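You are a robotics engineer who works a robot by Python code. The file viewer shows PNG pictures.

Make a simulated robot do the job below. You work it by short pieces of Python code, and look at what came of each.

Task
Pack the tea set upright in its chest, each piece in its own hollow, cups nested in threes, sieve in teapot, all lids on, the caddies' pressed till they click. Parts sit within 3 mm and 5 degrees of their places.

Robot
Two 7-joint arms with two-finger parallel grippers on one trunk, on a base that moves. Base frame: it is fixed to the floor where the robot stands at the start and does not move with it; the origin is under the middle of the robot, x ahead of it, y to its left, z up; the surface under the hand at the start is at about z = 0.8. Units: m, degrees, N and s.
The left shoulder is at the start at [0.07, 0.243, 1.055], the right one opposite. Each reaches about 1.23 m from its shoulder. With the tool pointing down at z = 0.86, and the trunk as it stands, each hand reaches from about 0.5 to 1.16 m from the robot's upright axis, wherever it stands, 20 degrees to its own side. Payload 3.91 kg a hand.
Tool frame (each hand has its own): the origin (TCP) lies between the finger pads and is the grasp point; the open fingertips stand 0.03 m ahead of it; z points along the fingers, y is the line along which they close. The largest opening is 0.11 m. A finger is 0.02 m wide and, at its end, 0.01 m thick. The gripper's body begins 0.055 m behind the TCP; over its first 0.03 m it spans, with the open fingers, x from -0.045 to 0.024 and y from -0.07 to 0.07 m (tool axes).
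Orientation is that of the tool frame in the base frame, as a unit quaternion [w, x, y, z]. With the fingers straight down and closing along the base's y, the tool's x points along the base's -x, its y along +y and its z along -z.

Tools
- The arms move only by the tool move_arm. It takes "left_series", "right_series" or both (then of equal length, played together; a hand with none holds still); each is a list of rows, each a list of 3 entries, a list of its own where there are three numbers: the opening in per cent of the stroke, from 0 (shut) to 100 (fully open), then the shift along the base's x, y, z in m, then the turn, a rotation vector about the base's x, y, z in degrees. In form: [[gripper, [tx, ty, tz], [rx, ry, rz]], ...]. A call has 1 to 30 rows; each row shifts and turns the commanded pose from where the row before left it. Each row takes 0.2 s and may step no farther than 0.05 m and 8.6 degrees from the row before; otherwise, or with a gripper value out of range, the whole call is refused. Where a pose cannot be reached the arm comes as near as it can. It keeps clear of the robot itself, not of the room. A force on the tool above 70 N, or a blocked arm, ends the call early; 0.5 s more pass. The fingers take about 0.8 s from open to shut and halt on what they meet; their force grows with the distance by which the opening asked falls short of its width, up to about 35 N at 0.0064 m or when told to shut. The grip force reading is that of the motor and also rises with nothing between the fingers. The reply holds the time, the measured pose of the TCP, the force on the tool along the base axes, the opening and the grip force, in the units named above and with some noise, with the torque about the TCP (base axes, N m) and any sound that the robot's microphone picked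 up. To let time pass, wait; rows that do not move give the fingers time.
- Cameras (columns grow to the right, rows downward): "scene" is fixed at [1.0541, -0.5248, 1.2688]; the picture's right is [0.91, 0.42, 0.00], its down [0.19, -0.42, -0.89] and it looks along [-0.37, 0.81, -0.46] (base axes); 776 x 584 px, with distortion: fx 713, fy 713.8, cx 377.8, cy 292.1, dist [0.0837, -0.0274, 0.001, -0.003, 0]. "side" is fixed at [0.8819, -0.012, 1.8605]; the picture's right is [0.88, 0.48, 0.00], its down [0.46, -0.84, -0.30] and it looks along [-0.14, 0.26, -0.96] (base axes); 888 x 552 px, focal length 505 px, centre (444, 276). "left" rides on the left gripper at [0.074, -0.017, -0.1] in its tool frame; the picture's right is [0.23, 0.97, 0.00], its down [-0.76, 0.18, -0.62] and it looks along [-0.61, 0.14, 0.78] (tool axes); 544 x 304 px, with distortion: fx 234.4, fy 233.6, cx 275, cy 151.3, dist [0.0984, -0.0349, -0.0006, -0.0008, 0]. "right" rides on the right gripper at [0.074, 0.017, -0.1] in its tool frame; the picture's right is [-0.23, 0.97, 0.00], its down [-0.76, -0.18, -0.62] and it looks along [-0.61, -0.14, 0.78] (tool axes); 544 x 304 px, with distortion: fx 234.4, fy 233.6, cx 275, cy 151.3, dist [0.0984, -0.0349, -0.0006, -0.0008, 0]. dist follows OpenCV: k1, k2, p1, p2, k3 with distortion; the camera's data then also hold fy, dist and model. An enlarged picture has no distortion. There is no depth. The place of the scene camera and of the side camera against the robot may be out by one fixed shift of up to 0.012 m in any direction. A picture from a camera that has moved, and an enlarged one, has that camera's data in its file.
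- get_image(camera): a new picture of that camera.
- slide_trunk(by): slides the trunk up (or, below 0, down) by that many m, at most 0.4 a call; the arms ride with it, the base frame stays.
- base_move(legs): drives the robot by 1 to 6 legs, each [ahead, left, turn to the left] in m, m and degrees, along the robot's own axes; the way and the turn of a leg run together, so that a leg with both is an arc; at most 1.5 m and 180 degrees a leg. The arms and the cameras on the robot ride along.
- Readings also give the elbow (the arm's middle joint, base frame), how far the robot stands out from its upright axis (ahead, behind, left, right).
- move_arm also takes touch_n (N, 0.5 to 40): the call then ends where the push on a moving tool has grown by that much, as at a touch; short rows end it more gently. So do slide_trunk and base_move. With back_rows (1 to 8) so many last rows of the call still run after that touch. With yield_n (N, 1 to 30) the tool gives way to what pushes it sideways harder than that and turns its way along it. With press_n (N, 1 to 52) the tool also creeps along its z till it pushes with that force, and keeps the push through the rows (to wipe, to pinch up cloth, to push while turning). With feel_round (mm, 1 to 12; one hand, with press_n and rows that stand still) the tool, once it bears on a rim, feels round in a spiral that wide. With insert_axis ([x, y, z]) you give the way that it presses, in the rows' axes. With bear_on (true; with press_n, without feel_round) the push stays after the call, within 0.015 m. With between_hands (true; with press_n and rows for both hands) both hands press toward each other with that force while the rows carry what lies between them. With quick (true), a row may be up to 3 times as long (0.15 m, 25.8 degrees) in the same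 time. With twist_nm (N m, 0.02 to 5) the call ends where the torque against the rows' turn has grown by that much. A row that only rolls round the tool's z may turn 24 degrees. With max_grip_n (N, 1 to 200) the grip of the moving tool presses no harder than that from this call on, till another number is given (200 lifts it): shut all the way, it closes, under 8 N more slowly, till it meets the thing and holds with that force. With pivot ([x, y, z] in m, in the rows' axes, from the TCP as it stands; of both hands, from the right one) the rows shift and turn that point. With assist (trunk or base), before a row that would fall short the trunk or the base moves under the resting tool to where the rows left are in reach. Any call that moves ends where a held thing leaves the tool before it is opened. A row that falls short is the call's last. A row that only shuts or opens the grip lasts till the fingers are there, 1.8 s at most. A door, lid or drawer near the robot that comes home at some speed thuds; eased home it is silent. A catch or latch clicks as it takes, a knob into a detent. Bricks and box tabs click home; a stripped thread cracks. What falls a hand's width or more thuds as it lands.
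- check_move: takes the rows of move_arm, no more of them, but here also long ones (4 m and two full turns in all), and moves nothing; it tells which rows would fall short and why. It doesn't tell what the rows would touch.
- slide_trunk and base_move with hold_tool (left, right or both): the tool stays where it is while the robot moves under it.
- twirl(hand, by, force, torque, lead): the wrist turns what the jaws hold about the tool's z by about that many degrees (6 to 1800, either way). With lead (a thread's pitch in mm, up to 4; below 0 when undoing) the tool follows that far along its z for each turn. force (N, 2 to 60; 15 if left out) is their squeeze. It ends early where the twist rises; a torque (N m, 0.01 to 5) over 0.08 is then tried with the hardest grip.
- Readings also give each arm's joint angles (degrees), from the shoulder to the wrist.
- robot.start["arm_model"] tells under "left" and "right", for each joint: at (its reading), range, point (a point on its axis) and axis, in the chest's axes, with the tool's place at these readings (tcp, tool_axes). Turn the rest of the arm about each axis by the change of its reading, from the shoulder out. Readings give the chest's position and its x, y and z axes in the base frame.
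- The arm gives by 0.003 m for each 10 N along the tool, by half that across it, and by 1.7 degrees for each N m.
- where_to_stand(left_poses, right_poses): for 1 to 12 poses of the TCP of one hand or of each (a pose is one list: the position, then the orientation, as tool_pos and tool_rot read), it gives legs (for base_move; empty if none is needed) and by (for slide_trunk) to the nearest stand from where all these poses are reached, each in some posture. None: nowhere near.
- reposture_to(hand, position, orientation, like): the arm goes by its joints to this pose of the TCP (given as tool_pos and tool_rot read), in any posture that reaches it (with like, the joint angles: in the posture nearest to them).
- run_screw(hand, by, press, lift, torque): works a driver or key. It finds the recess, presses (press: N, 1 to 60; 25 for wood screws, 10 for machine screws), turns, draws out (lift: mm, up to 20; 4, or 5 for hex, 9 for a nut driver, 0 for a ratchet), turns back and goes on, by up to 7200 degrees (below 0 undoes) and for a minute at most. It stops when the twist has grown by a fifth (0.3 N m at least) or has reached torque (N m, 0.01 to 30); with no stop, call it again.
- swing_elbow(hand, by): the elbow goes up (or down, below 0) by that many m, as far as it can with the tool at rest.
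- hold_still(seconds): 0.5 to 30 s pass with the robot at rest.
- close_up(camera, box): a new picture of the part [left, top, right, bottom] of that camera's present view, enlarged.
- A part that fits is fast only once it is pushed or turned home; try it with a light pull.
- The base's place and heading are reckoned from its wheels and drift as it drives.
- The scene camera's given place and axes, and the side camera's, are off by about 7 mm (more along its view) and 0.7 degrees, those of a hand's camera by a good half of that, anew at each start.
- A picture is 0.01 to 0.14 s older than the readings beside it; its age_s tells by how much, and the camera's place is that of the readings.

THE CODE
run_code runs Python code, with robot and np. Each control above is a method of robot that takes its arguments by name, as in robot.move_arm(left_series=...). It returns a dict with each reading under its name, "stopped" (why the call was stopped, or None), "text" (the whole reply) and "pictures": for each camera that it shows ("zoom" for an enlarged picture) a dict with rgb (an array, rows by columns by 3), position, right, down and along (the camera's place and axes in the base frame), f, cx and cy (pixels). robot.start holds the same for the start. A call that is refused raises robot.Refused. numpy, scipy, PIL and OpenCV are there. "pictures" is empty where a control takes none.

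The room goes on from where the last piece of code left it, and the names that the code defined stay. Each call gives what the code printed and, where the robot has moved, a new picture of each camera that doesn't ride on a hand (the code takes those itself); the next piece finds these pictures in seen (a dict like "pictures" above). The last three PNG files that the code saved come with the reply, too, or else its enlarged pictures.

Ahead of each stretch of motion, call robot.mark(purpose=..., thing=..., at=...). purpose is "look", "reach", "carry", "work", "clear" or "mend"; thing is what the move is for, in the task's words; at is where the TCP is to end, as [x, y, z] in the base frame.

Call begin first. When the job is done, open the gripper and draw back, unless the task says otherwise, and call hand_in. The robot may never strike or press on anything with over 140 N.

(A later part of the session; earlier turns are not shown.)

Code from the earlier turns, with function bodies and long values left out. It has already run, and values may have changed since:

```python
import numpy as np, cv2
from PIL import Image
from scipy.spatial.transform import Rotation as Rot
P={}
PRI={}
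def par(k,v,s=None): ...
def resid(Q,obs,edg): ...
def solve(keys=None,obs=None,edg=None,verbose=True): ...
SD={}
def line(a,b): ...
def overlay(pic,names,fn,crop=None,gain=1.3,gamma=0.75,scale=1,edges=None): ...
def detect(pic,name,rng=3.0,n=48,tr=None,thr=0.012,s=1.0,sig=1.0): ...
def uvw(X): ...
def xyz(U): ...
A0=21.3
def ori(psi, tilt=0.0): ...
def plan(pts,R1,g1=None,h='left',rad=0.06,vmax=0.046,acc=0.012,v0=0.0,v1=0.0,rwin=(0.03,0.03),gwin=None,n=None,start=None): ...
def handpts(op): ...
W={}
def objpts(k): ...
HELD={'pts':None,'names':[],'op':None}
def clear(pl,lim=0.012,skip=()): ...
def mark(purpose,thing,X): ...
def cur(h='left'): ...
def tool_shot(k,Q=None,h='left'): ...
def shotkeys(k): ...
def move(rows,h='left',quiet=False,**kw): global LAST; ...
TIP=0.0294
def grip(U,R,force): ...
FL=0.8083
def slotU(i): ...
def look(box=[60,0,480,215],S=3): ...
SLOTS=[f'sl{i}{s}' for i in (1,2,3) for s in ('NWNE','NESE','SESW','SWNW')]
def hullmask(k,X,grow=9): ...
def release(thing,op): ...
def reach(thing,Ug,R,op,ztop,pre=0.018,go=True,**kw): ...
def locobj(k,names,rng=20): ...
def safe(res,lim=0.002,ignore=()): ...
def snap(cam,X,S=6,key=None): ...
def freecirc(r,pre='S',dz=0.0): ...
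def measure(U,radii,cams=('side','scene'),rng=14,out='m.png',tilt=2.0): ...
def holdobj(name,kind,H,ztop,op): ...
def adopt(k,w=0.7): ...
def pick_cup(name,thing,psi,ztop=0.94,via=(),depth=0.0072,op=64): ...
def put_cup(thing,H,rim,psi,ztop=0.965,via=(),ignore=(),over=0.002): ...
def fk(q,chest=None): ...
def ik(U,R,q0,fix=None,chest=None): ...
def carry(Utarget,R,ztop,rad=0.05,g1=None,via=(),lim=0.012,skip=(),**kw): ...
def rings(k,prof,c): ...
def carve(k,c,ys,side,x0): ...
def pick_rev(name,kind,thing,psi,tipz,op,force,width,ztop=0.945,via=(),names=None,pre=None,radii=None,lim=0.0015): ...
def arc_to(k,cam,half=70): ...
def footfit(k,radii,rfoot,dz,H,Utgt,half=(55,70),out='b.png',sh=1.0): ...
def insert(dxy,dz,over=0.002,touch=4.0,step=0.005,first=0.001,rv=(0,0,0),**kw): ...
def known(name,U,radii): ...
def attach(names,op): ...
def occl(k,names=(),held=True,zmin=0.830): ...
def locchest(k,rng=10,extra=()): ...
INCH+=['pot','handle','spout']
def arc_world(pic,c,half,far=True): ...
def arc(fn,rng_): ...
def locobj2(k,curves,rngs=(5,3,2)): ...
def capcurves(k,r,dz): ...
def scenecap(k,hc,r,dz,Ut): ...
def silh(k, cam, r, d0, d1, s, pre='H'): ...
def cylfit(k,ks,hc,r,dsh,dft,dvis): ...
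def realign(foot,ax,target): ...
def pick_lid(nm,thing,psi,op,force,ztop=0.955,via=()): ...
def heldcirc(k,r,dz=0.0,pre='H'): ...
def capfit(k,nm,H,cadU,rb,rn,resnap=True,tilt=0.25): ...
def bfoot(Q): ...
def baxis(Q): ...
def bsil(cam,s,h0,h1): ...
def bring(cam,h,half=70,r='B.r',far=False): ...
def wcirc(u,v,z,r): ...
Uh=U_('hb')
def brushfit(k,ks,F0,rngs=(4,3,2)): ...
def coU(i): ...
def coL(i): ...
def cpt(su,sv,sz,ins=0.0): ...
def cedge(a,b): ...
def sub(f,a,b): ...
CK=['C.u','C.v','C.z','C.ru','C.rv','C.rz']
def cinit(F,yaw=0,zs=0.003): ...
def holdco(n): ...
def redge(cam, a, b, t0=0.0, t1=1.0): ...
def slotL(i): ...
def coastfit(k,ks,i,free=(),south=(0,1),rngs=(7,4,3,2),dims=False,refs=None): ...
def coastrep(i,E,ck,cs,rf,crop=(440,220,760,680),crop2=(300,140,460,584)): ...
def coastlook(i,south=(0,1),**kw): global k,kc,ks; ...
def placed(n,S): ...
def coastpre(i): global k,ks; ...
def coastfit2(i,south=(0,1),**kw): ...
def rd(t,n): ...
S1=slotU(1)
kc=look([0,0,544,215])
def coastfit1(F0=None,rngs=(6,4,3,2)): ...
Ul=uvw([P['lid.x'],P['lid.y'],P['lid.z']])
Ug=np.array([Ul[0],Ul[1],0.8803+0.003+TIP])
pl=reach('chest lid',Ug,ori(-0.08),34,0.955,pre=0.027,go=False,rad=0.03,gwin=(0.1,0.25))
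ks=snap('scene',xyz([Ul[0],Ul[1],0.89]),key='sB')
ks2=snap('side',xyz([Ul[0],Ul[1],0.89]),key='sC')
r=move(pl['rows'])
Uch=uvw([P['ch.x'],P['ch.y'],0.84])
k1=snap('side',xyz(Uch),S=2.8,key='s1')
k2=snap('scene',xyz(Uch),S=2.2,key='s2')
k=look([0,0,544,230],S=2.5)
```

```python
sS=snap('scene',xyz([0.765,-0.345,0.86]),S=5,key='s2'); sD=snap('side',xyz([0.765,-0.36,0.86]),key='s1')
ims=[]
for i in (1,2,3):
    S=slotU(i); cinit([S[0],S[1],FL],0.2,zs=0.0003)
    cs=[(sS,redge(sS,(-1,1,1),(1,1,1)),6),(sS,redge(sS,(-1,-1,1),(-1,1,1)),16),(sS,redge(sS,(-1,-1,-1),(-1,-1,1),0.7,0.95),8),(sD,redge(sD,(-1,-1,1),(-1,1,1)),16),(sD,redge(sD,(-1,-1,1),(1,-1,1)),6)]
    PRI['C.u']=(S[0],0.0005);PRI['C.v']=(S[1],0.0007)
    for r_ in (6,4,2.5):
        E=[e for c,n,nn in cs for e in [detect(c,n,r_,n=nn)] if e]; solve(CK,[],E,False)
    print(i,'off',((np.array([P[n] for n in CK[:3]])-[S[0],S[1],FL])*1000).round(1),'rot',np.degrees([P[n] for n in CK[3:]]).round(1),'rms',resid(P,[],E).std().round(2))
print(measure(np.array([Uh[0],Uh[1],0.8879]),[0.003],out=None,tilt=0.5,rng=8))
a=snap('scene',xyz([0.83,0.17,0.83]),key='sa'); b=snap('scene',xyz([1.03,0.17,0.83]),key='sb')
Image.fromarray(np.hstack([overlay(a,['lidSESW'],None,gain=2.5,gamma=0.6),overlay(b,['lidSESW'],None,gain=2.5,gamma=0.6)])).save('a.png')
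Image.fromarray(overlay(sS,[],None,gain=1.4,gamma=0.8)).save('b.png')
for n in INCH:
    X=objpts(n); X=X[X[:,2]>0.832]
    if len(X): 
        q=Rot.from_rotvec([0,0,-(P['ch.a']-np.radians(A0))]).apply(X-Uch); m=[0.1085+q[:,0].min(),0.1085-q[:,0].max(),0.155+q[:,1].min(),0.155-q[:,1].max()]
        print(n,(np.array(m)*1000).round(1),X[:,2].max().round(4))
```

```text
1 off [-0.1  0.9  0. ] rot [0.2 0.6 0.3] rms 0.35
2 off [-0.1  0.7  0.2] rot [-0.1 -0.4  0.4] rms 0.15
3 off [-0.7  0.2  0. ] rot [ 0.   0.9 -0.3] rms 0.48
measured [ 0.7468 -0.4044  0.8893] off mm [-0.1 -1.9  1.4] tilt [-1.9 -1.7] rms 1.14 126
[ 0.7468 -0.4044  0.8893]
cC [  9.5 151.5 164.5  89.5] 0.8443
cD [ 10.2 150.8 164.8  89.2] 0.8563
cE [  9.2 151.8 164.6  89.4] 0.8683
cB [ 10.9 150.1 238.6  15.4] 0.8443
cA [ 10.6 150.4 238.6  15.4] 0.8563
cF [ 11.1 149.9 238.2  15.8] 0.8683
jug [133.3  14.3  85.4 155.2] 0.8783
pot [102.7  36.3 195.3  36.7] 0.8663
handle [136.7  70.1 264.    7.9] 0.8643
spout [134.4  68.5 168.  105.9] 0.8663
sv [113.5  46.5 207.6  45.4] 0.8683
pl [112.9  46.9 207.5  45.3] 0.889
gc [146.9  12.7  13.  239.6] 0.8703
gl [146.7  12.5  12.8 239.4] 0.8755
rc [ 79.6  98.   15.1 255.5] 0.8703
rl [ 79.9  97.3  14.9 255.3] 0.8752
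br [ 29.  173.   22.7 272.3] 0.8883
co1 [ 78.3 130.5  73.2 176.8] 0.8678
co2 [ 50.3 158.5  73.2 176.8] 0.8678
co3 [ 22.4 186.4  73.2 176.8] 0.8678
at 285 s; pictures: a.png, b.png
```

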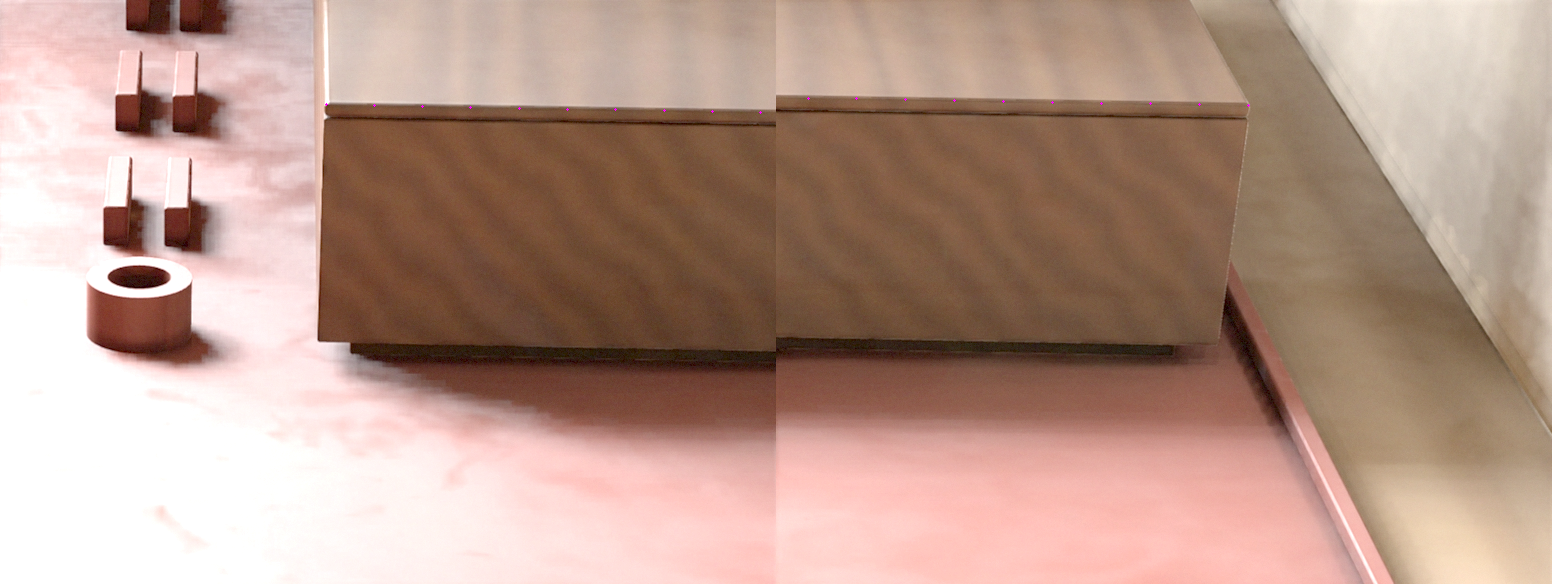

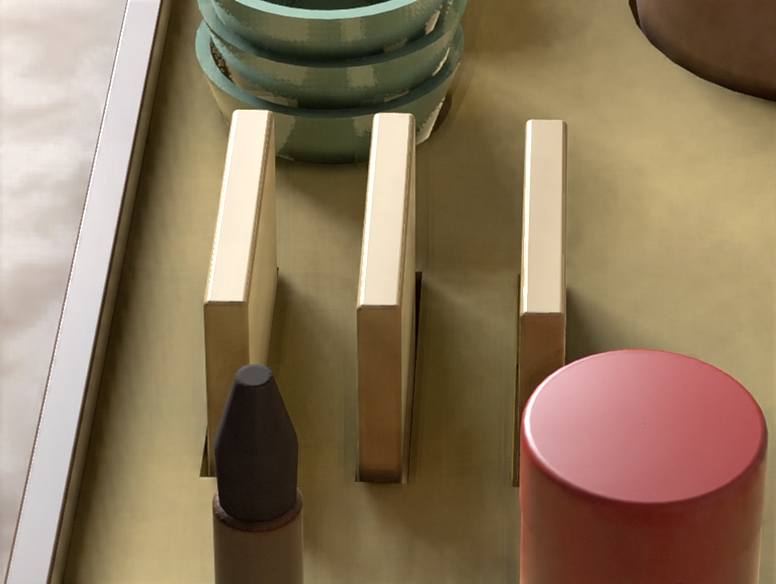

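```python
LK=['L.u','L.v','L.z','L.ru','L.rv','L.rz']
def lpt(fn):
    return lambda Q: xyz(np.array([Q['L.u'],Q['L.v'],Q['L.z']])+Rot.from_rotvec([Q['L.ru'],Q['L.rv'],Q['L.rz']]).apply(fn(Q)))
def lc(su,sv,lev):
    if lev==0: return lpt(lambda Q:[su*Q['L.w'],sv*Q['L.l'],0])
    if lev==1: return lpt(lambda Q:[su*Q['L.w'],sv*Q['L.l'],-Q['L.h']])
    if lev==2: return lpt(lambda Q:[su*(Q['L.w']-Q['L.p']),sv*(Q['L.l']-Q['L.p']),-Q['L.H']])
    if lev==3: return lpt(lambda Q:[su*(Q['L.w']-Q['L.p']),sv*(Q['L.l']-Q['L.p']),-Q['L.h']-0.004])
    if lev==4: return lpt(lambda Q:[su*Q['L.w'],sv*Q['L.l'],-Q['L.t']])
def le(a,b): return line(lc(*a),lc(*b))
LE=dict(tN=le((-1,1,0),(1,1,0)),tS=le((-1,-1,0),(1,-1,0)),tW=le((-1,-1,0),(-1,1,0)),tE=le((1,-1,0),(1,1,0)),
        bS=le((-1,-1,1),(1,-1,1)),bW=le((-1,-1,1),(-1,1,1)),bE=le((1,-1,1),(1,1,1)),bN=le((-1,1,1),(1,1,1)),vSW=le((-1,-1,0),(-1,-1,1)),vSE=le((1,-1,0),(1,-1,1)),vNW=le((-1,1,0),(-1,1,1)),vNE=le((1,1,0),(1,1,1)),
        pS=le((-1,-1,2),(1,-1,2)),pSW=le((-1,-1,2),(-1,-1,3)),pSE=le((1,-1,2),(1,-1,3)),gS=le((-1,-1,4),(1,-1,4)))
def linit(U,yaw,s=0.005,sr=0.02):
    for n,v,sd in [('L.u',U[0],s),('L.v',U[1],s),('L.z',U[2],s),('L.ru',0,sr),('L.rv',0,sr),('L.rz',np.radians(yaw),sr)]: par(n,v,sd)
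linit(Ul,-0.08); PRI['L.ru']=(0,0.0005);PRI['L.rv']=(0,0.0005)
for n,v,s in [('L.w',0.1155,0.0005),('L.l',0.162,0.0005),('L.h',0.0655,0.002),('L.H',0.072,0.0003),('L.p',0.008,0.002),('L.t',0.004,0.001)]: par(n,v,s)
shots=[('sa',['tS','bS','vSW','pS','pSW','gS']),('sb',['tS','bS','vSE','pS','pSE','tE','gS'])]
shots+=[(snap('scene',xyz([0.93,0.49,0.88]),S=4,key='sc'),['tN','tE']),(snap('side',xyz([0.83,0.20,0.87]),key='sd'),['tW','tS','bS','vSW']),(snap('side',xyz([0.83,0.44,0.88]),key='se'),['tW','tN']),(snap('side',xyz([1.0,0.2,0.87]),key='sf'),['tS','bS','tE'])]
for r_ in (6,4,2.5):
    E=[e for c,ns in shots for n in ns for e in [detect(c,LE[n],r_,n=(6 if n in('pSW','pSE') else 16 if n[0]=='v' else 60),thr=0.006)] if e]
    solve(LK+['L.w','L.l','L.h','L.H','L.p','L.t'],[],E,False)
print({n:(round(float(P[n]),4),round(float(SD[n]),4)) for n in LK+['L.w','L.l','L.h','L.H','L.p','L.t']})
inv={v:k_ for k_,v in LE.items()}
print([(e['pic'],inv[e['fn']],float(resid(P,[],[e]).mean().round(1)),float(resid(P,[],[e]).std().round(1))) for e in E])
ims=[overlay(c,[LE[n] for n in ns],None,gain=2.2,gamma=0.6,edges=E)[:552,:776] for c,ns in shots]
Image.fromarray(np.vstack([np.hstack(ims[:2]),np.hstack(ims[2:4]),np.hstack(ims[4:])])).save('a.png')
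```

```text
{'L.u': (0.9279, 0.0), 'L.v': (0.3322, 0.0001), 'L.z': (0.8809, 0.0), 'L.ru': (-0.002, 0.0002), 'L.rv': (0.0005, 0.0003), 'L.rz': (-0.0003, 0.0003), 'L.w': (0.1155, 0.0), 'L.l': (0.1624, 0.0001), 'L.h': (0.0662, 0.0), 'L.H': (0.0728, 0.0001), 'L.p': (0.0086, 0.0001), 'L.t': (0.0046, 0.0)}
[('sa', 'tS', 0.4, 0.2), ('sa', 'bS', -0.5, 0.3), ('sa', 'vSW', 1.0, 0.6), ('sa', 'pS', 0.6, 1.2), ('sa', 'pSW', -0.2, 0.2), ('sa', 'gS', -0.0, 0.2), ('sb', 'tS', 0.1, 0.1), ('sb', 'bS', -0.2, 0.1), ('sb', 'vSE', -1.2, 0.9), ('sb', 'pS', -0.3, 0.2), ('sb', 'pSE', -0.3, 0.1), ('sb', 'tE', -0.1, 0.4), ('sb', 'gS', 0.0, 0.1), ('sc', 'tN', -0.4, 0.3), ('sc', 'tE', -0.8, 0.8), ('sd', 'tW', 0.8, 0.2), ('sd', 'tS', -0.6, 0.1), ('sd', 'bS', 0.7, 0.2), ('sd', 'vSW', 0.7, 0.1), ('se', 'tW', 0.5, 0.2), ('se', 'tN', 0.1, 0.9), ('sf', 'tS', -0.6, 0.1), ('sf', 'bS', 0.5, 0.0), ('sf', 'tE', 0.6, 1.0)]
at 285 s; pictures: a.png
```

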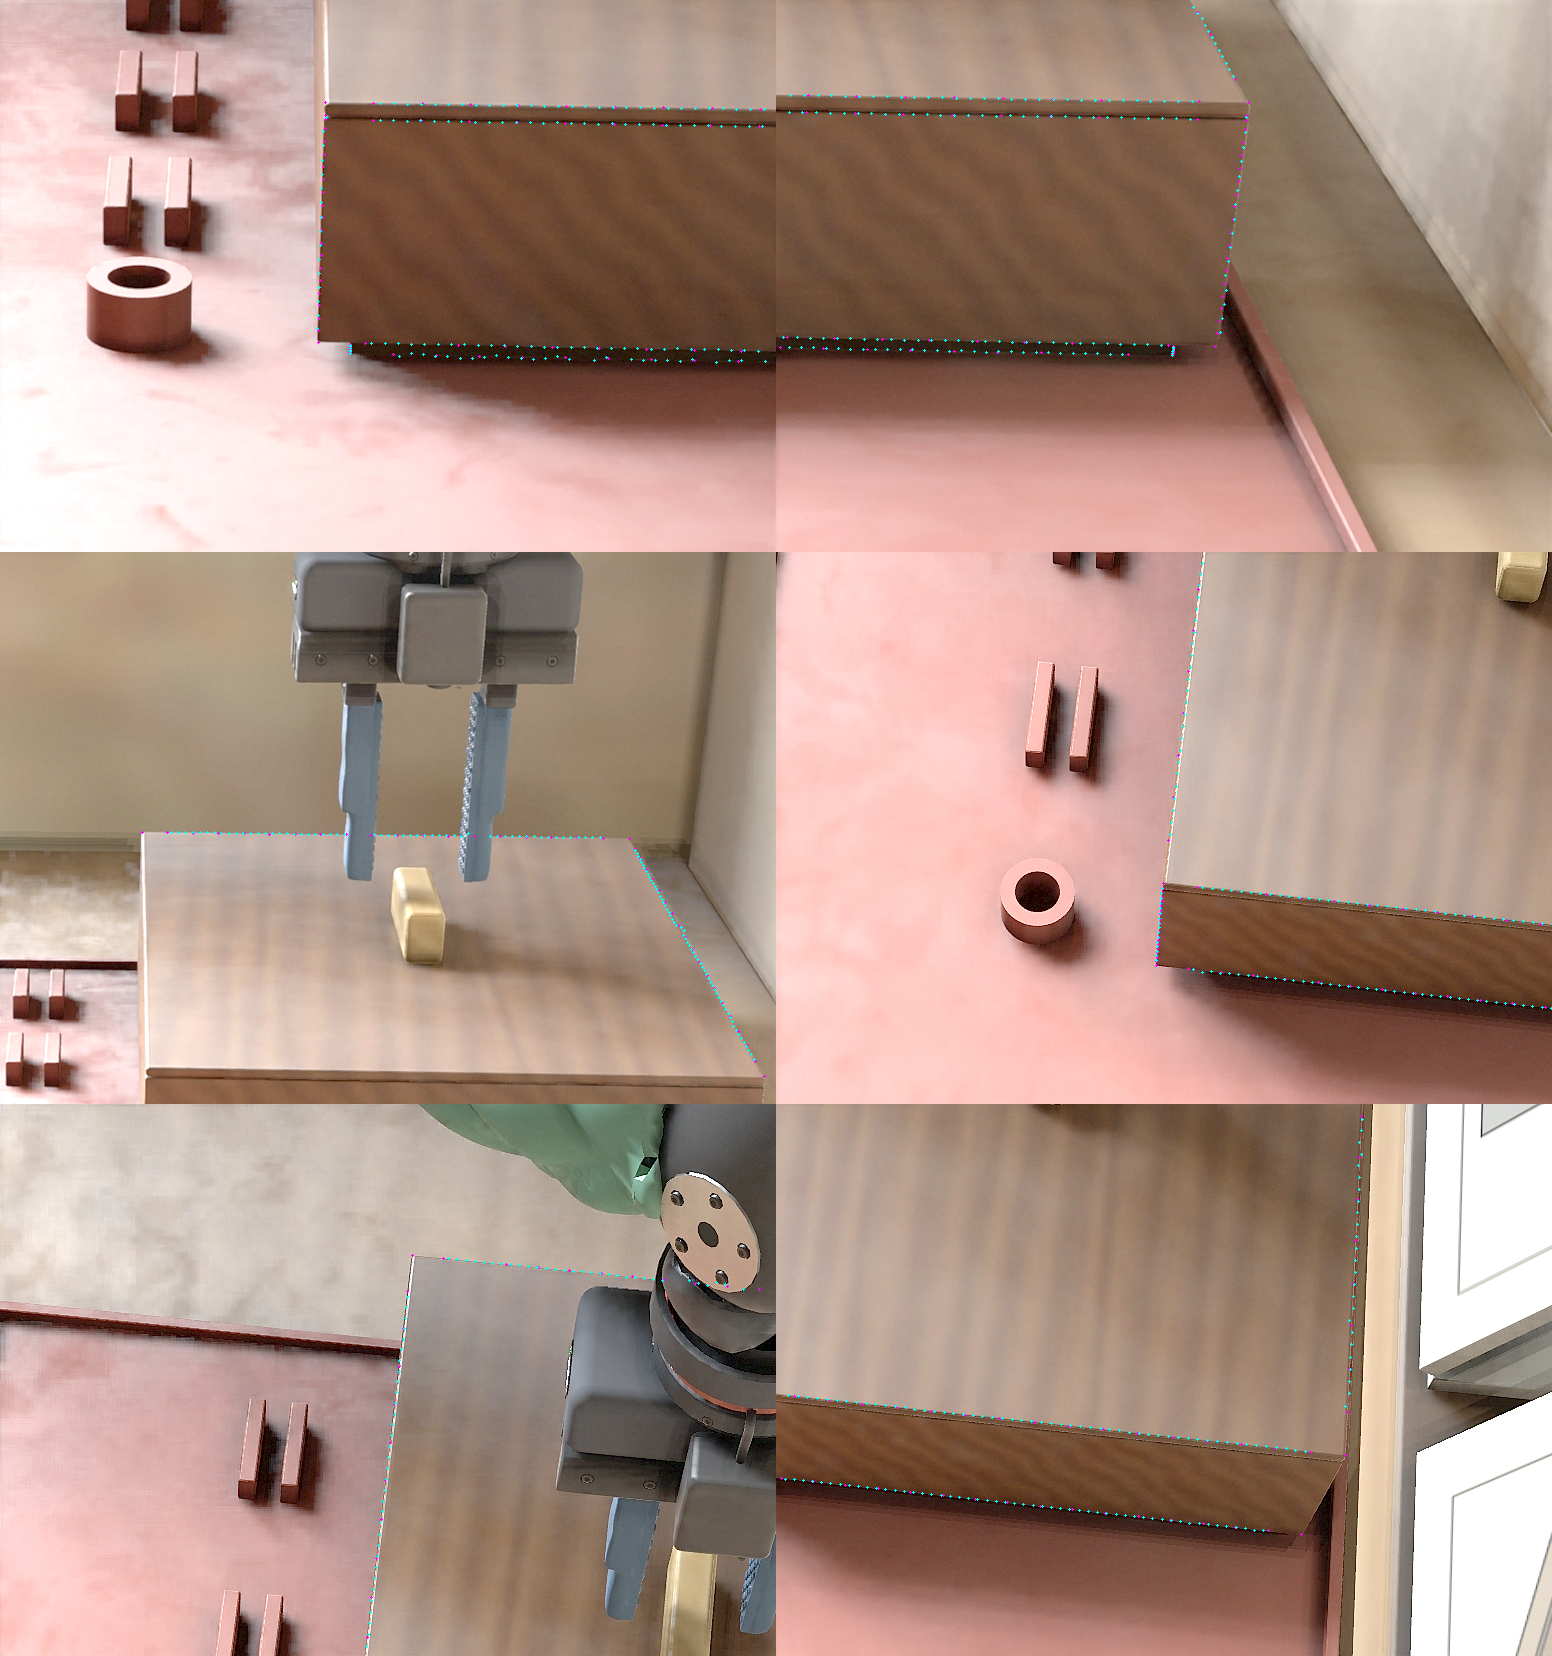

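```python
hs_=wcirc('Bh.u','Bh.v','Bh.z','Bh.r')
for r_ in (5,3,2):
    E=[e for n,nn in [(LE['tW'],60),(LE['tE'],60),(arc(hs_,arc_world(k,xyz([0.7652,0.19,0.82]),80,far=True)),30)] for e in [detect(k,n,r_,n=nn,thr=0.008)] if e]; solve(shotkeys(k),[],E,False)
print(uvw(tool_shot(k)[0]),(uvw(tool_shot(k)[0]-cur()[0])*1000).round(1),[(float(resid(P,[],[e]).mean().round(1)),float(resid(P,[],[e]).std().round(1))) for e in E])
adopt(k,0.6)
Ug=np.array([P['L.u'],P['L.v'],P['L.z']+0.003+TIP]); mark('reach','chest lid',xyz(Ug))
r=grip(Ug,ori(0.0),200)
ks=snap('scene',xyz([Ul[0],Ul[1],0.89]),key='sB'); overlay(ks,[],'a.png',gain=1.8,gamma=0.7)
k=look([150,0,400,230],S=4); overlay(k,[],'b.png',gain=1.5,gamma=0.7); print(r['left_torque'])
```

```text
[0.9255 0.3326 0.9386] [-0.3 -0.3  1.1] [(0.2, 0.7), (-0.0, 0.1), (0.1, 0.9)]
4 rows; near: hand-lid 2.3@4
t=286.3 stop=None uvz=[0.928  0.3318 0.9136] meas-want=[ 0.2 -1.5  1. ] psi=-0.06 tilt=[0.04 0.02] F=[0.1, -1.6, 0.5] open=0.0157 grip=35.1 j=[83.1, 74.0, -75.9, 91.2, 88.0, -97.1, -52.0]
[-0.05, -0.01, -0.01]
at 286 s; pictures: scene, side, a.png, b.png
```

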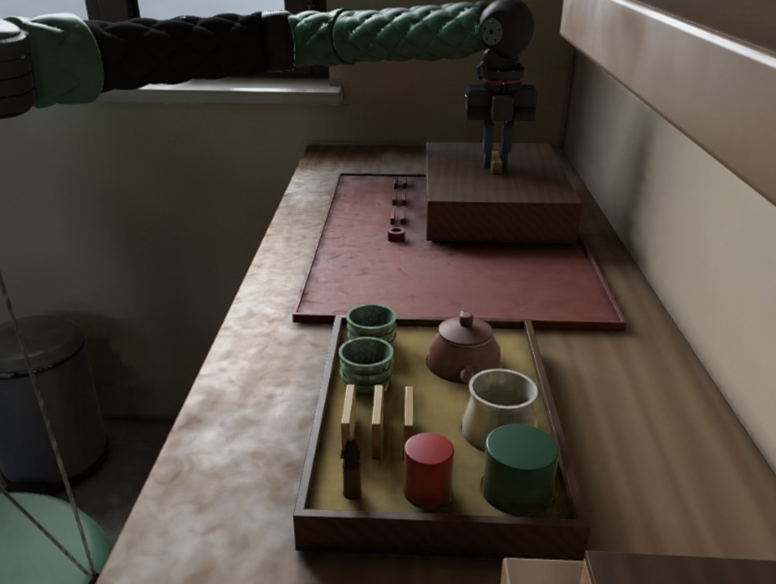

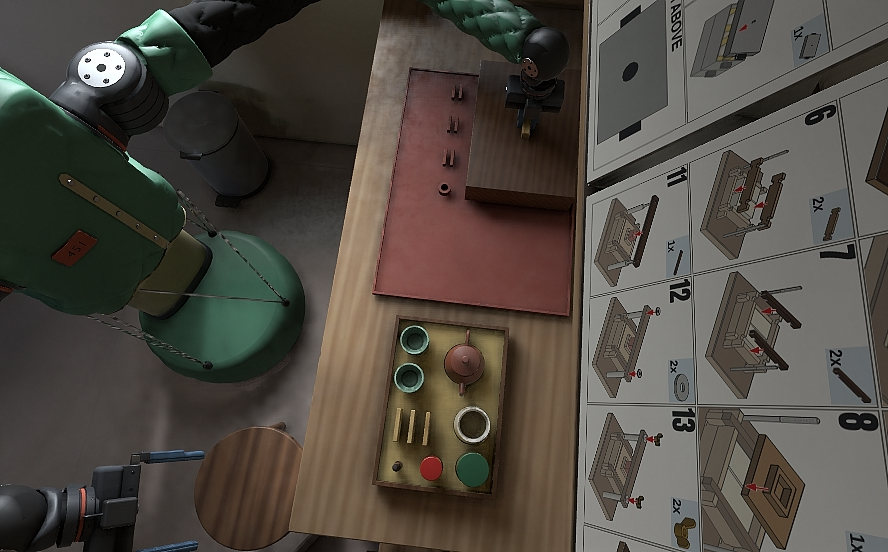

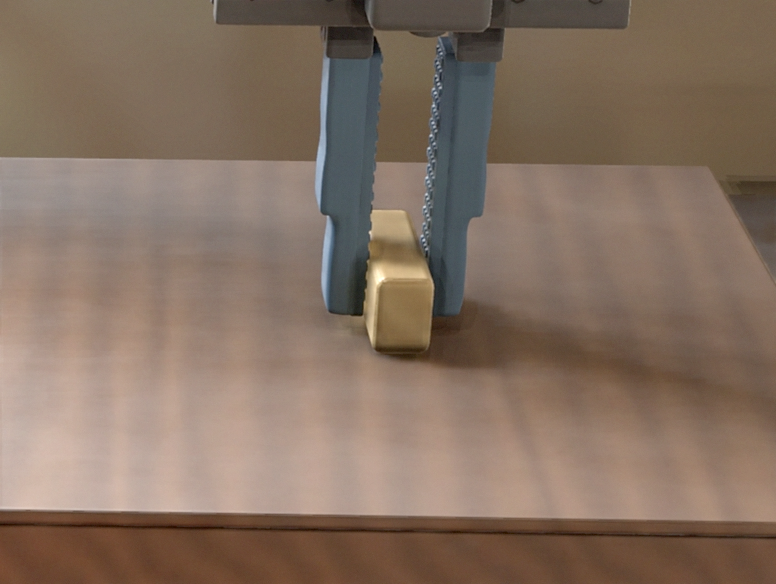

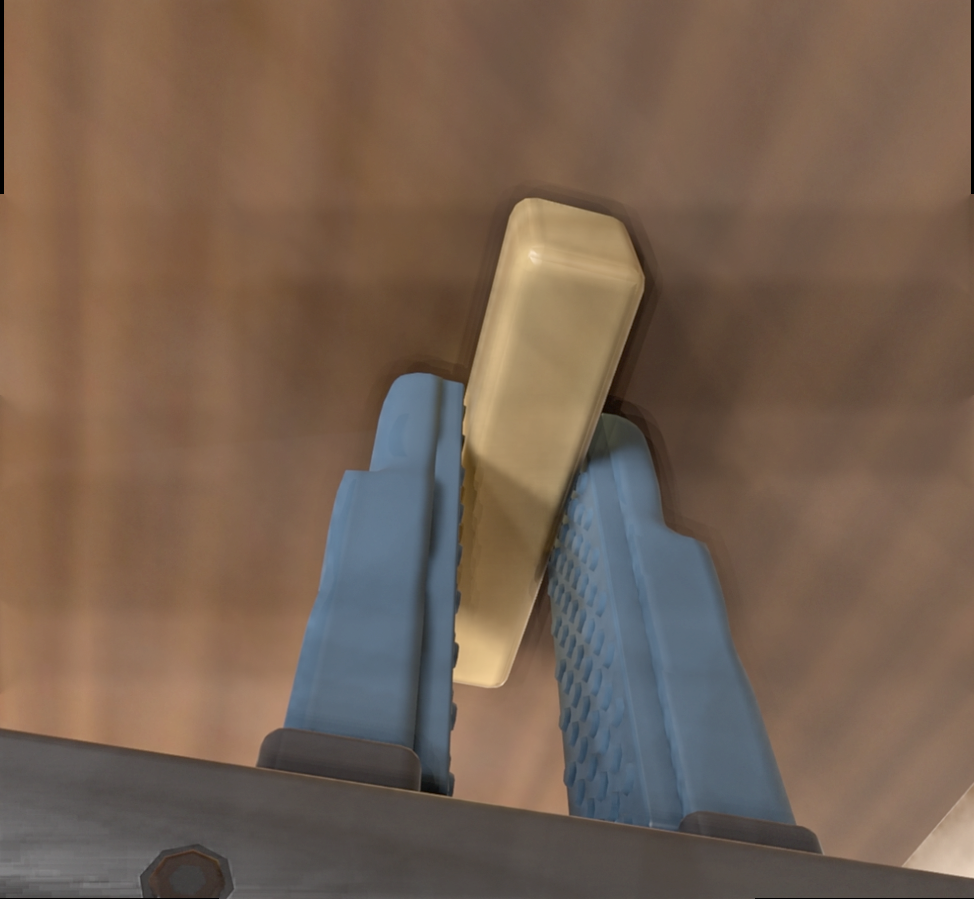

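```python
p0,R0=cur(); U0=uvw(p0)
def ring(w,l,z,d=0.004):
    a=np.arange(-w,w+1e-9,d); b=np.arange(-l,l+1e-9,d)
    return np.array([[x,s*l,z] for x in a for s in(1,-1)]+[[s*w,y,z] for y in b for s in(1,-1)])
Lp=np.vstack([ring(0.1155,0.162,-0.0662),ring(0.107,0.1535,-0.0728),ring(0.104,0.1505,-0.0728),ring(0.104,0.1505,-0.06),ring(0.1155,0.162,0,0.02)])+[P['L.u'],P['L.v'],P['L.z']]
HELD.update(pts=R0.inv().apply(xyz(Lp)-p0),names=['lid','lidh'],op=0.017); HELD['parts']=[HELD['pts']]
LOFF=np.array([P['L.u'],P['L.v'],P['L.z']])-U0; print(LOFF,Uch,np.degrees(P['ch.a'])-A0)
Ut=np.array([Uch[0]-0.0005,Uch[1]+0.001,0.882+0.0728])-LOFF
pts=[xyz([U0[0],U0[1],0.965]),xyz([0.855,0.09,1.018]),xyz([Ut[0],Ut[1],1.018]),xyz(Ut)]
pl=plan(pts,ori(0.2),rad=0.03,vmax=0.04,acc=0.008)
res=clear(pl,0.025); print(uvw(pl['ps']).round(3))
print(robot.check_move(left_series=pl['rows'])['text'])
```

```text
[-0.      0.0004 -0.0326] [ 0.8185 -0.2775  0.84  ] 0.20004810593881928
24 rows; near: held-tray 0.8@1, held-pl 23.6@14, held-br 19.7@24, held-jug 13.5@24, held-rl 11.6@24, held-gl 9.8@24, held-gc 15.5@24, held-cE 14.7@24, held-cF 15.5@24, held-rc 17.0@24, held-handle 18.2@24, held-co3 23.3@24
[[ 0.928  0.332  0.914]
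 [ 0.928  0.332  0.918]
 [ 0.928  0.332  0.929]
 [ 0.927  0.33   0.948]
 [ 0.923  0.314  0.968]
 [ 0.913  0.283  0.976]
 [ 0.902  0.247  0.984]
 [ 0.891  0.21   0.992]
 [ 0.88   0.174  1.   ]
 [ 0.869  0.138  1.007]
 [ 0.859  0.102  1.015]
 [ 0.852  0.064  1.018]
 [ 0.848  0.025  1.018]
 [ 0.845 -0.013  1.018]
 [ 0.841 -0.052  1.018]
 [ 0.837 -0.09   1.018]
 [ 0.833 -0.128  1.018]
 [ 0.829 -0.166  1.018]
 [ 0.826 -0.201  1.018]
 [ 0.823 -0.229  1.018]
 [ 0.82  -0.253  1.018]
 [ 0.819 -0.27   1.01 ]
 [ 0.818 -0.276  0.998]
 [ 0.818 -0.277  0.99 ]
 [ 0.818 -0.277  0.987]]
every row is in reach
at 286 s; pictures: scene, side
```

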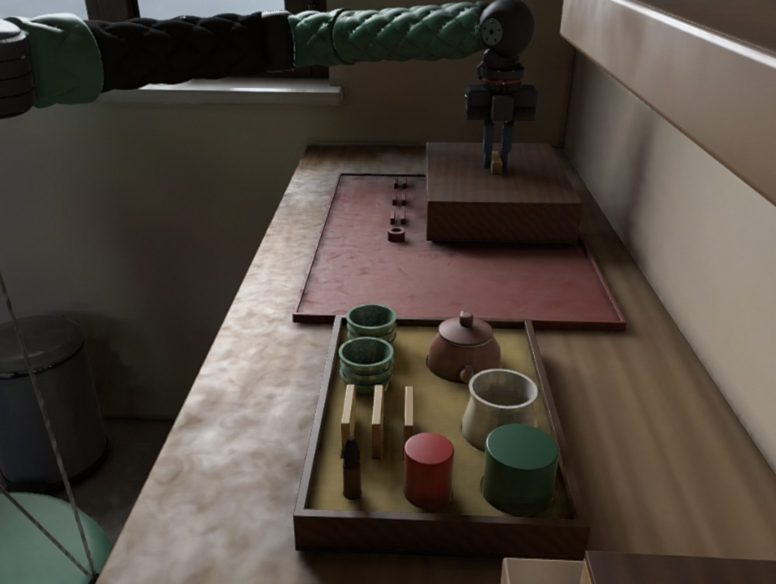

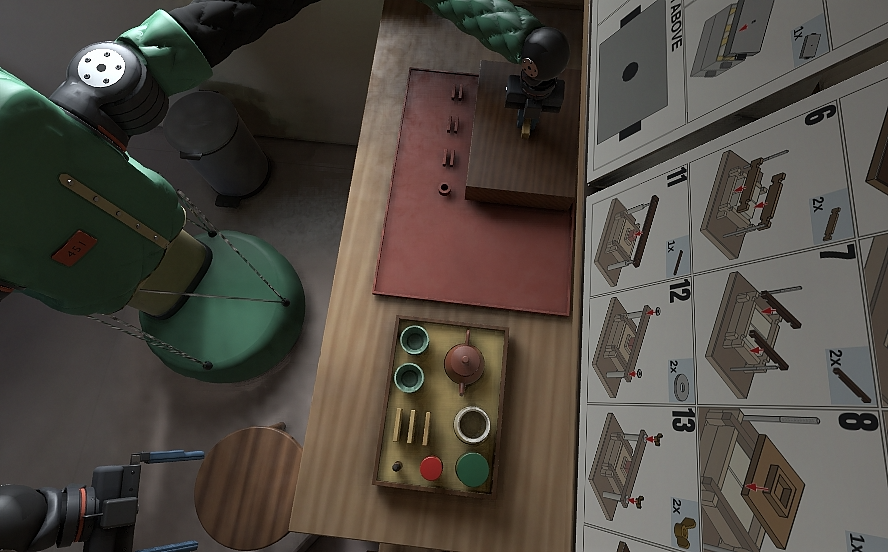

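```python
mark('carry','chest lid',xyz(np.array([Uch[0],Uch[1],0.8401+0.0662])-LOFF)); r=move(pl['rows']); print(r['left_torque'])
def lidshots():
    U=uvw(cur()[0])+LOFF; u,v,z=U
    return [(snap('scene',xyz([u-0.10,v-0.162,z-0.05]),S=3.2,key='sa'),['tS','bS','vSW','pS','pSW','gS','tW']),(snap('scene',xyz([u+0.10,v-0.162,z-0.05]),S=3.2,key='sb'),['tS','bS','vSE','pS','pSE','tE','gS']),
            (snap('scene',xyz([u,v+0.162,z]),S=2.8,key='sc'),['tN','tE','tW']),(snap('side',xyz([u-0.1,v,z]),S=2.6,key='sd'),['tW','tN','tS','tE'])]
shots=lidshots(); linit(uvw(cur()[0])+LOFF,0.2)
ims=[overlay(c,[LE[n] for n in ns],None,gain=2.0,gamma=0.6)[:552,:776] for c,ns in shots]
Image.fromarray(np.vstack([np.hstack(ims[:2]),np.hstack(ims[2:4])])).save('a.png')
```

```text
t=292.1 stop=None uvz=[ 0.8213 -0.2762  0.9883] meas-want=[3.2 0.7 0.8] psi=0.24 tilt=[-0.09  0.1 ] F=[-0.8, -0.2, -5.0] open=0.0157 grip=34.9 j=[94.2, 25.8, -82.4, 84.3, 92.6, -99.6, -9.6]
[0.02, -0.01, -0.03]
at 292 s; pictures: scene, side, a.png
```

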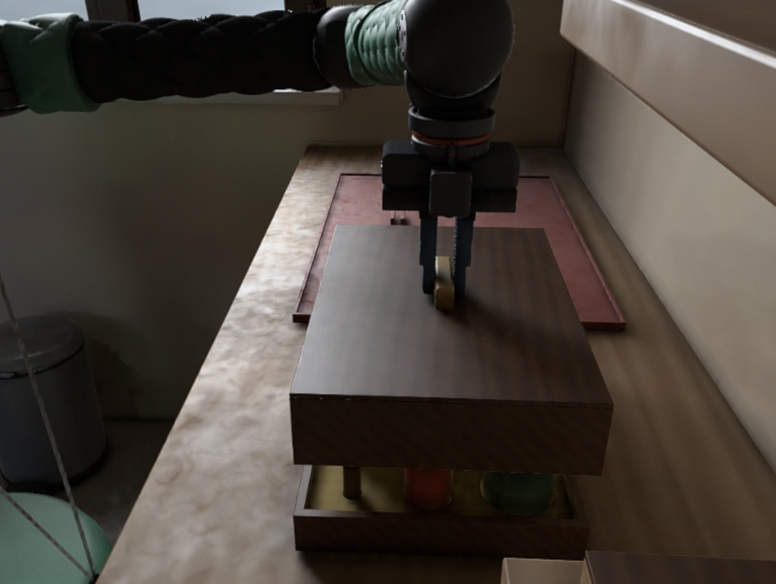

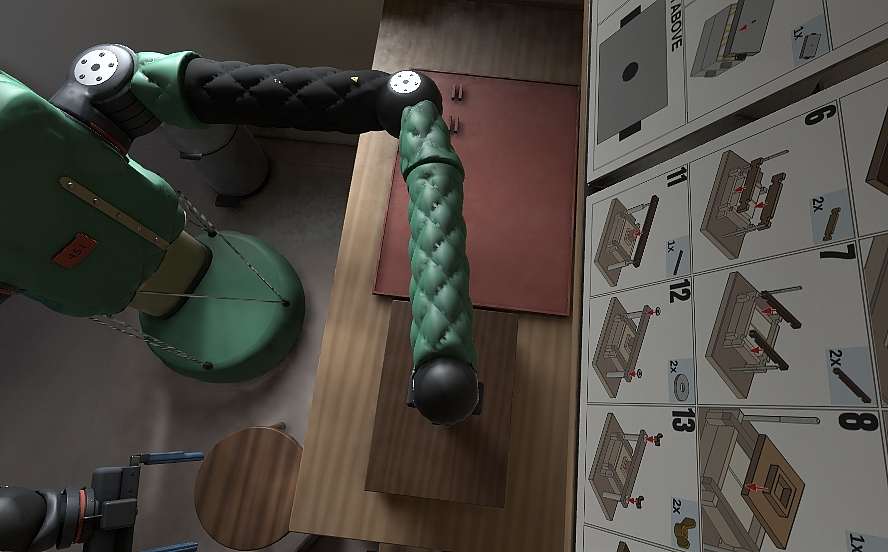

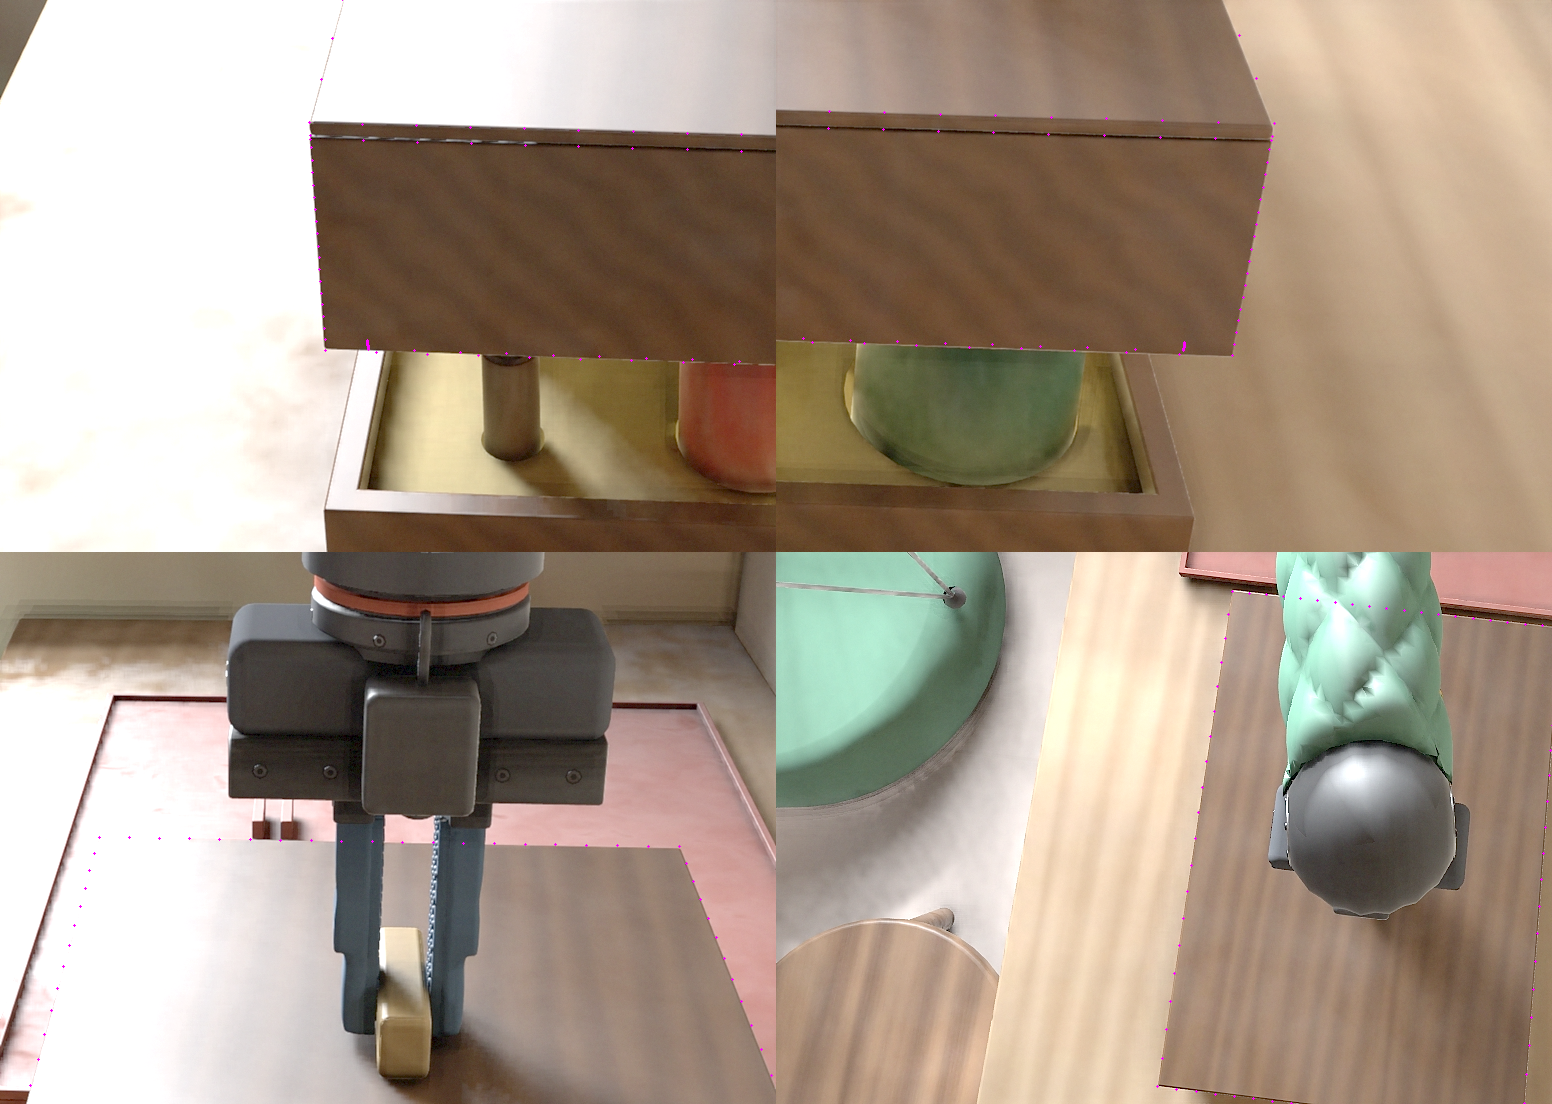

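```python
def lidshots():
    U=uvw(cur()[0])+LOFF; u,v,z=U; L_=LE
    return [(snap('scene',xyz([u-0.10,v-0.162,z-0.05]),S=3.2,key='sa'),[L_[n] for n in ['tS','bS','vSW','gS','tW']]),(snap('scene',xyz([u+0.10,v-0.162,z-0.05]),S=3.2,key='sb'),[L_[n] for n in ['tS','bS','vSE','tE','gS']]),
            (snap('scene',xyz([u,v+0.162,z]),S=2.8,key='sc'),[sub(L_['tN'],0,0.36),sub(L_['tN'],0.7,1),L_['tE'],L_['tW']]),
            (snap('side',xyz([u,v-0.14,z]),S=5,key='sd'),[L_['tW'],L_['tS'],L_['tE']]),(snap('side',xyz([u,v+0.14,z]),S=5,key='se'),[L_['tW'],sub(L_['tN'],0,0.14),sub(L_['tN'],0.72,1),L_['tE']])]
def lidfit(rngs=(8,5,3,2),out='a.png',init=True):
    shots=lidshots()
    if init: linit(uvw(cur()[0])+LOFF,0.2)
    for r_ in rngs:
        E=[e for c,ns in shots for n in ns for e in [detect(c,n,r_,n=30,thr=0.006)] if e]; solve(LK,[],E,False)
    Rl=Rot.from_rotvec([P[n] for n in LK[3:]]); T=np.array([P[n] for n in LK[:3]]); B=T+Rl.apply([0,0,-0.0728]); Rc=Rot.from_rotvec([0,0,P['ch.a']-np.radians(A0)]); C=np.array([Uch[0],Uch[1],P['ch.z']])
    print('lip-rim mm',((B-C)*1000).round(2),'rot',np.degrees((Rl*Rc.inv()).as_rotvec()).round(2),'top',T,'rms',resid(P,[],E).std().round(2))
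    for su,sv in ((-1,-1),(1,-1),(1,1),(-1,1)): print('  corner',su,sv,((T+Rl.apply([su*0.107,sv*0.1535,-0.0728])-C-Rc.apply([su*0.107,sv*0.1535,0]))*1000).round(1))
    print([(e['pic'],float(resid(P,[],[e]).mean().round(1)),float(resid(P,[],[e]).std().round(1))) for e in E])
    ims=[overlay(c,ns+(['choSESW','chiSESW'] if c in('sa','sb') else []),None,gain=1.6,gamma=0.7,edges=E)[:552,:776] for c,ns in shots]
    Image.fromarray(np.vstack([np.hstack(ims[:2]),np.hstack(ims[3:5])])).save(out); return B-C,(Rl*Rc.inv()).as_rotvec(),T
dB,rB,T=lidfit()
```

```text
lip-rim mm [ 2.77  2.3  42.32] rot [-0.04  0.1  -0.11] top [ 0.8214 -0.2751  0.9553] rms 0.8
  corner -1 -1 [ 2.5  2.5 42.6]
  corner 1 -1 [ 2.5  2.1 42.2]
  corner 1 1 [ 3.1  2.1 42. ]
  corner -1 1 [ 3.1  2.5 42.4]
[('sa', 0.5, 0.1), ('sa', 0.2, 0.7), ('sa', 0.9, 0.2), ('sa', -0.7, 0.7), ('sa', 0.8, 1.0), ('sb', 0.7, 0.0), ('sb', 0.1, 0.8), ('sb', -1.2, 0.3), ('sb', -1.6, 0.1), ('sb', -1.1, 0.1), ('sc', -0.4, 0.5), ('sc', 0.2, 0.1), ('sc', -0.4, 0.3), ('sc', 0.7, 0.4), ('sd', -0.5, 0.2), ('sd', -0.7, 1.3), ('sd', -0.3, 0.1), ('se', -0.9, 0.1), ('se', -0.0, 0.1), ('se', -0.2, 0.1), ('se', 0.0, 0.2)]
at 292 s; pictures: a.png
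```

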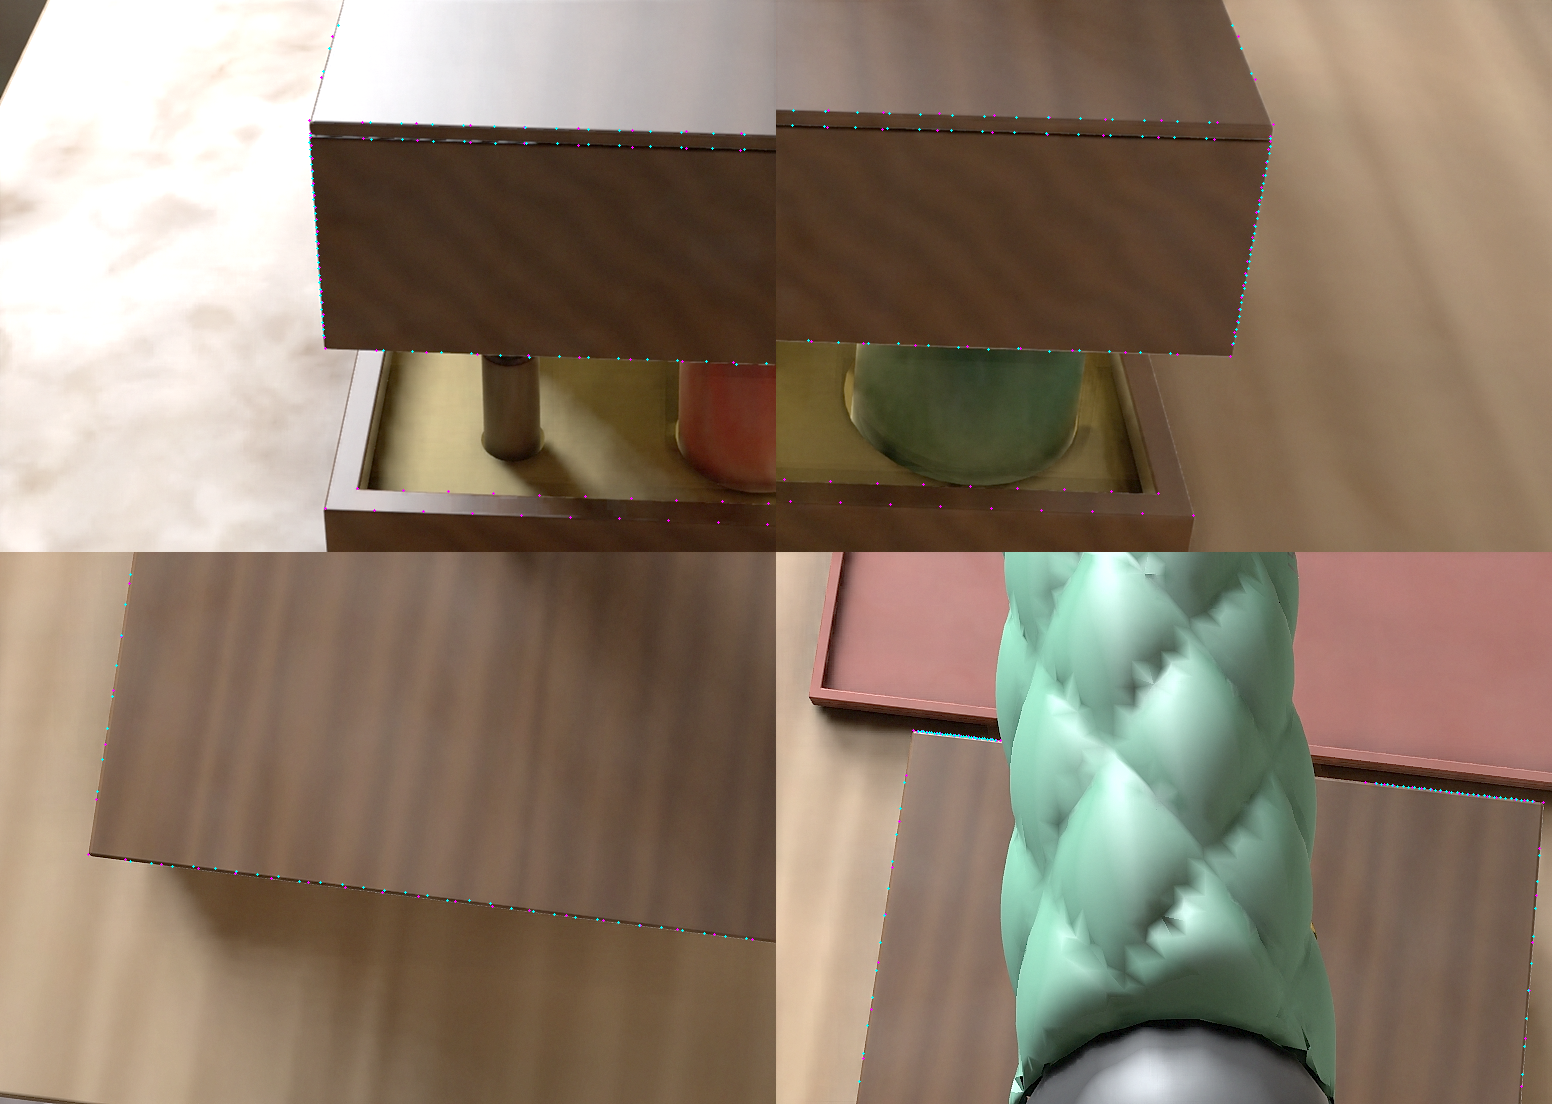

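```python
LOFF=T-uvw(cur()[0]); print(LOFF)
r=insert((-0.0027,-0.0019),0.0423-0.003,over=0,touch=3,step=0.005,first=0.003,rv=(0,0,0.08))
dB,rB,T=lidfit(rngs=(12,8,5,3,2))
```

```text
[ 0.0001  0.001  -0.033 ]
t=294.6 stop=None uvz=[ 0.8182 -0.2783  0.949 ] meas-want=[-1.4 -0.9  0.3] psi=0.29 tilt=[-0.15  0.16] F=[-0.3, 0.4, -5.1] open=0.0157 grip=34.6 j=[91.7, 26.0, -82.9, 85.5, 90.6, -97.8, -9.0]
lip-rim mm [-0.91 -0.16  3.55] rot [-0.05  0.16 -0.1 ] top [ 0.8178 -0.2776  0.9165] rms 0.77
  corner -1 -1 [-1.2  0.   4. ]
  corner 1 -1 [-1.2 -0.3  3.4]
  corner 1 1 [-0.7 -0.3  3.1]
  corner -1 1 [-0.7  0.   3.7]
[('sa', 0.8, 0.0), ('sa', 0.3, 0.7), ('sa', 0.3, 0.2), ('sa', -0.8, 0.1), ('sa', 0.6, 0.1), ('sb', 0.5, 0.1), ('sb', -0.3, 0.8), ('sb', -0.7, 0.2), ('sb', -1.1, 1.2), ('sb', -1.0, 0.1), ('sc', -0.3, 0.3), ('sc', -0.1, 0.1), ('sc', -0.4, 0.4), ('sc', 0.9, 0.5), ('sd', -0.3, 0.1), ('sd', -0.7, 0.5), ('sd', -0.6, 0.1), ('se', -1.0, 0.1), ('se', -0.1, 0.1), ('se', 1.1, 0.9), ('se', -0.4, 0.3)]
at 295 s; pictures: scene, side, a.png
```

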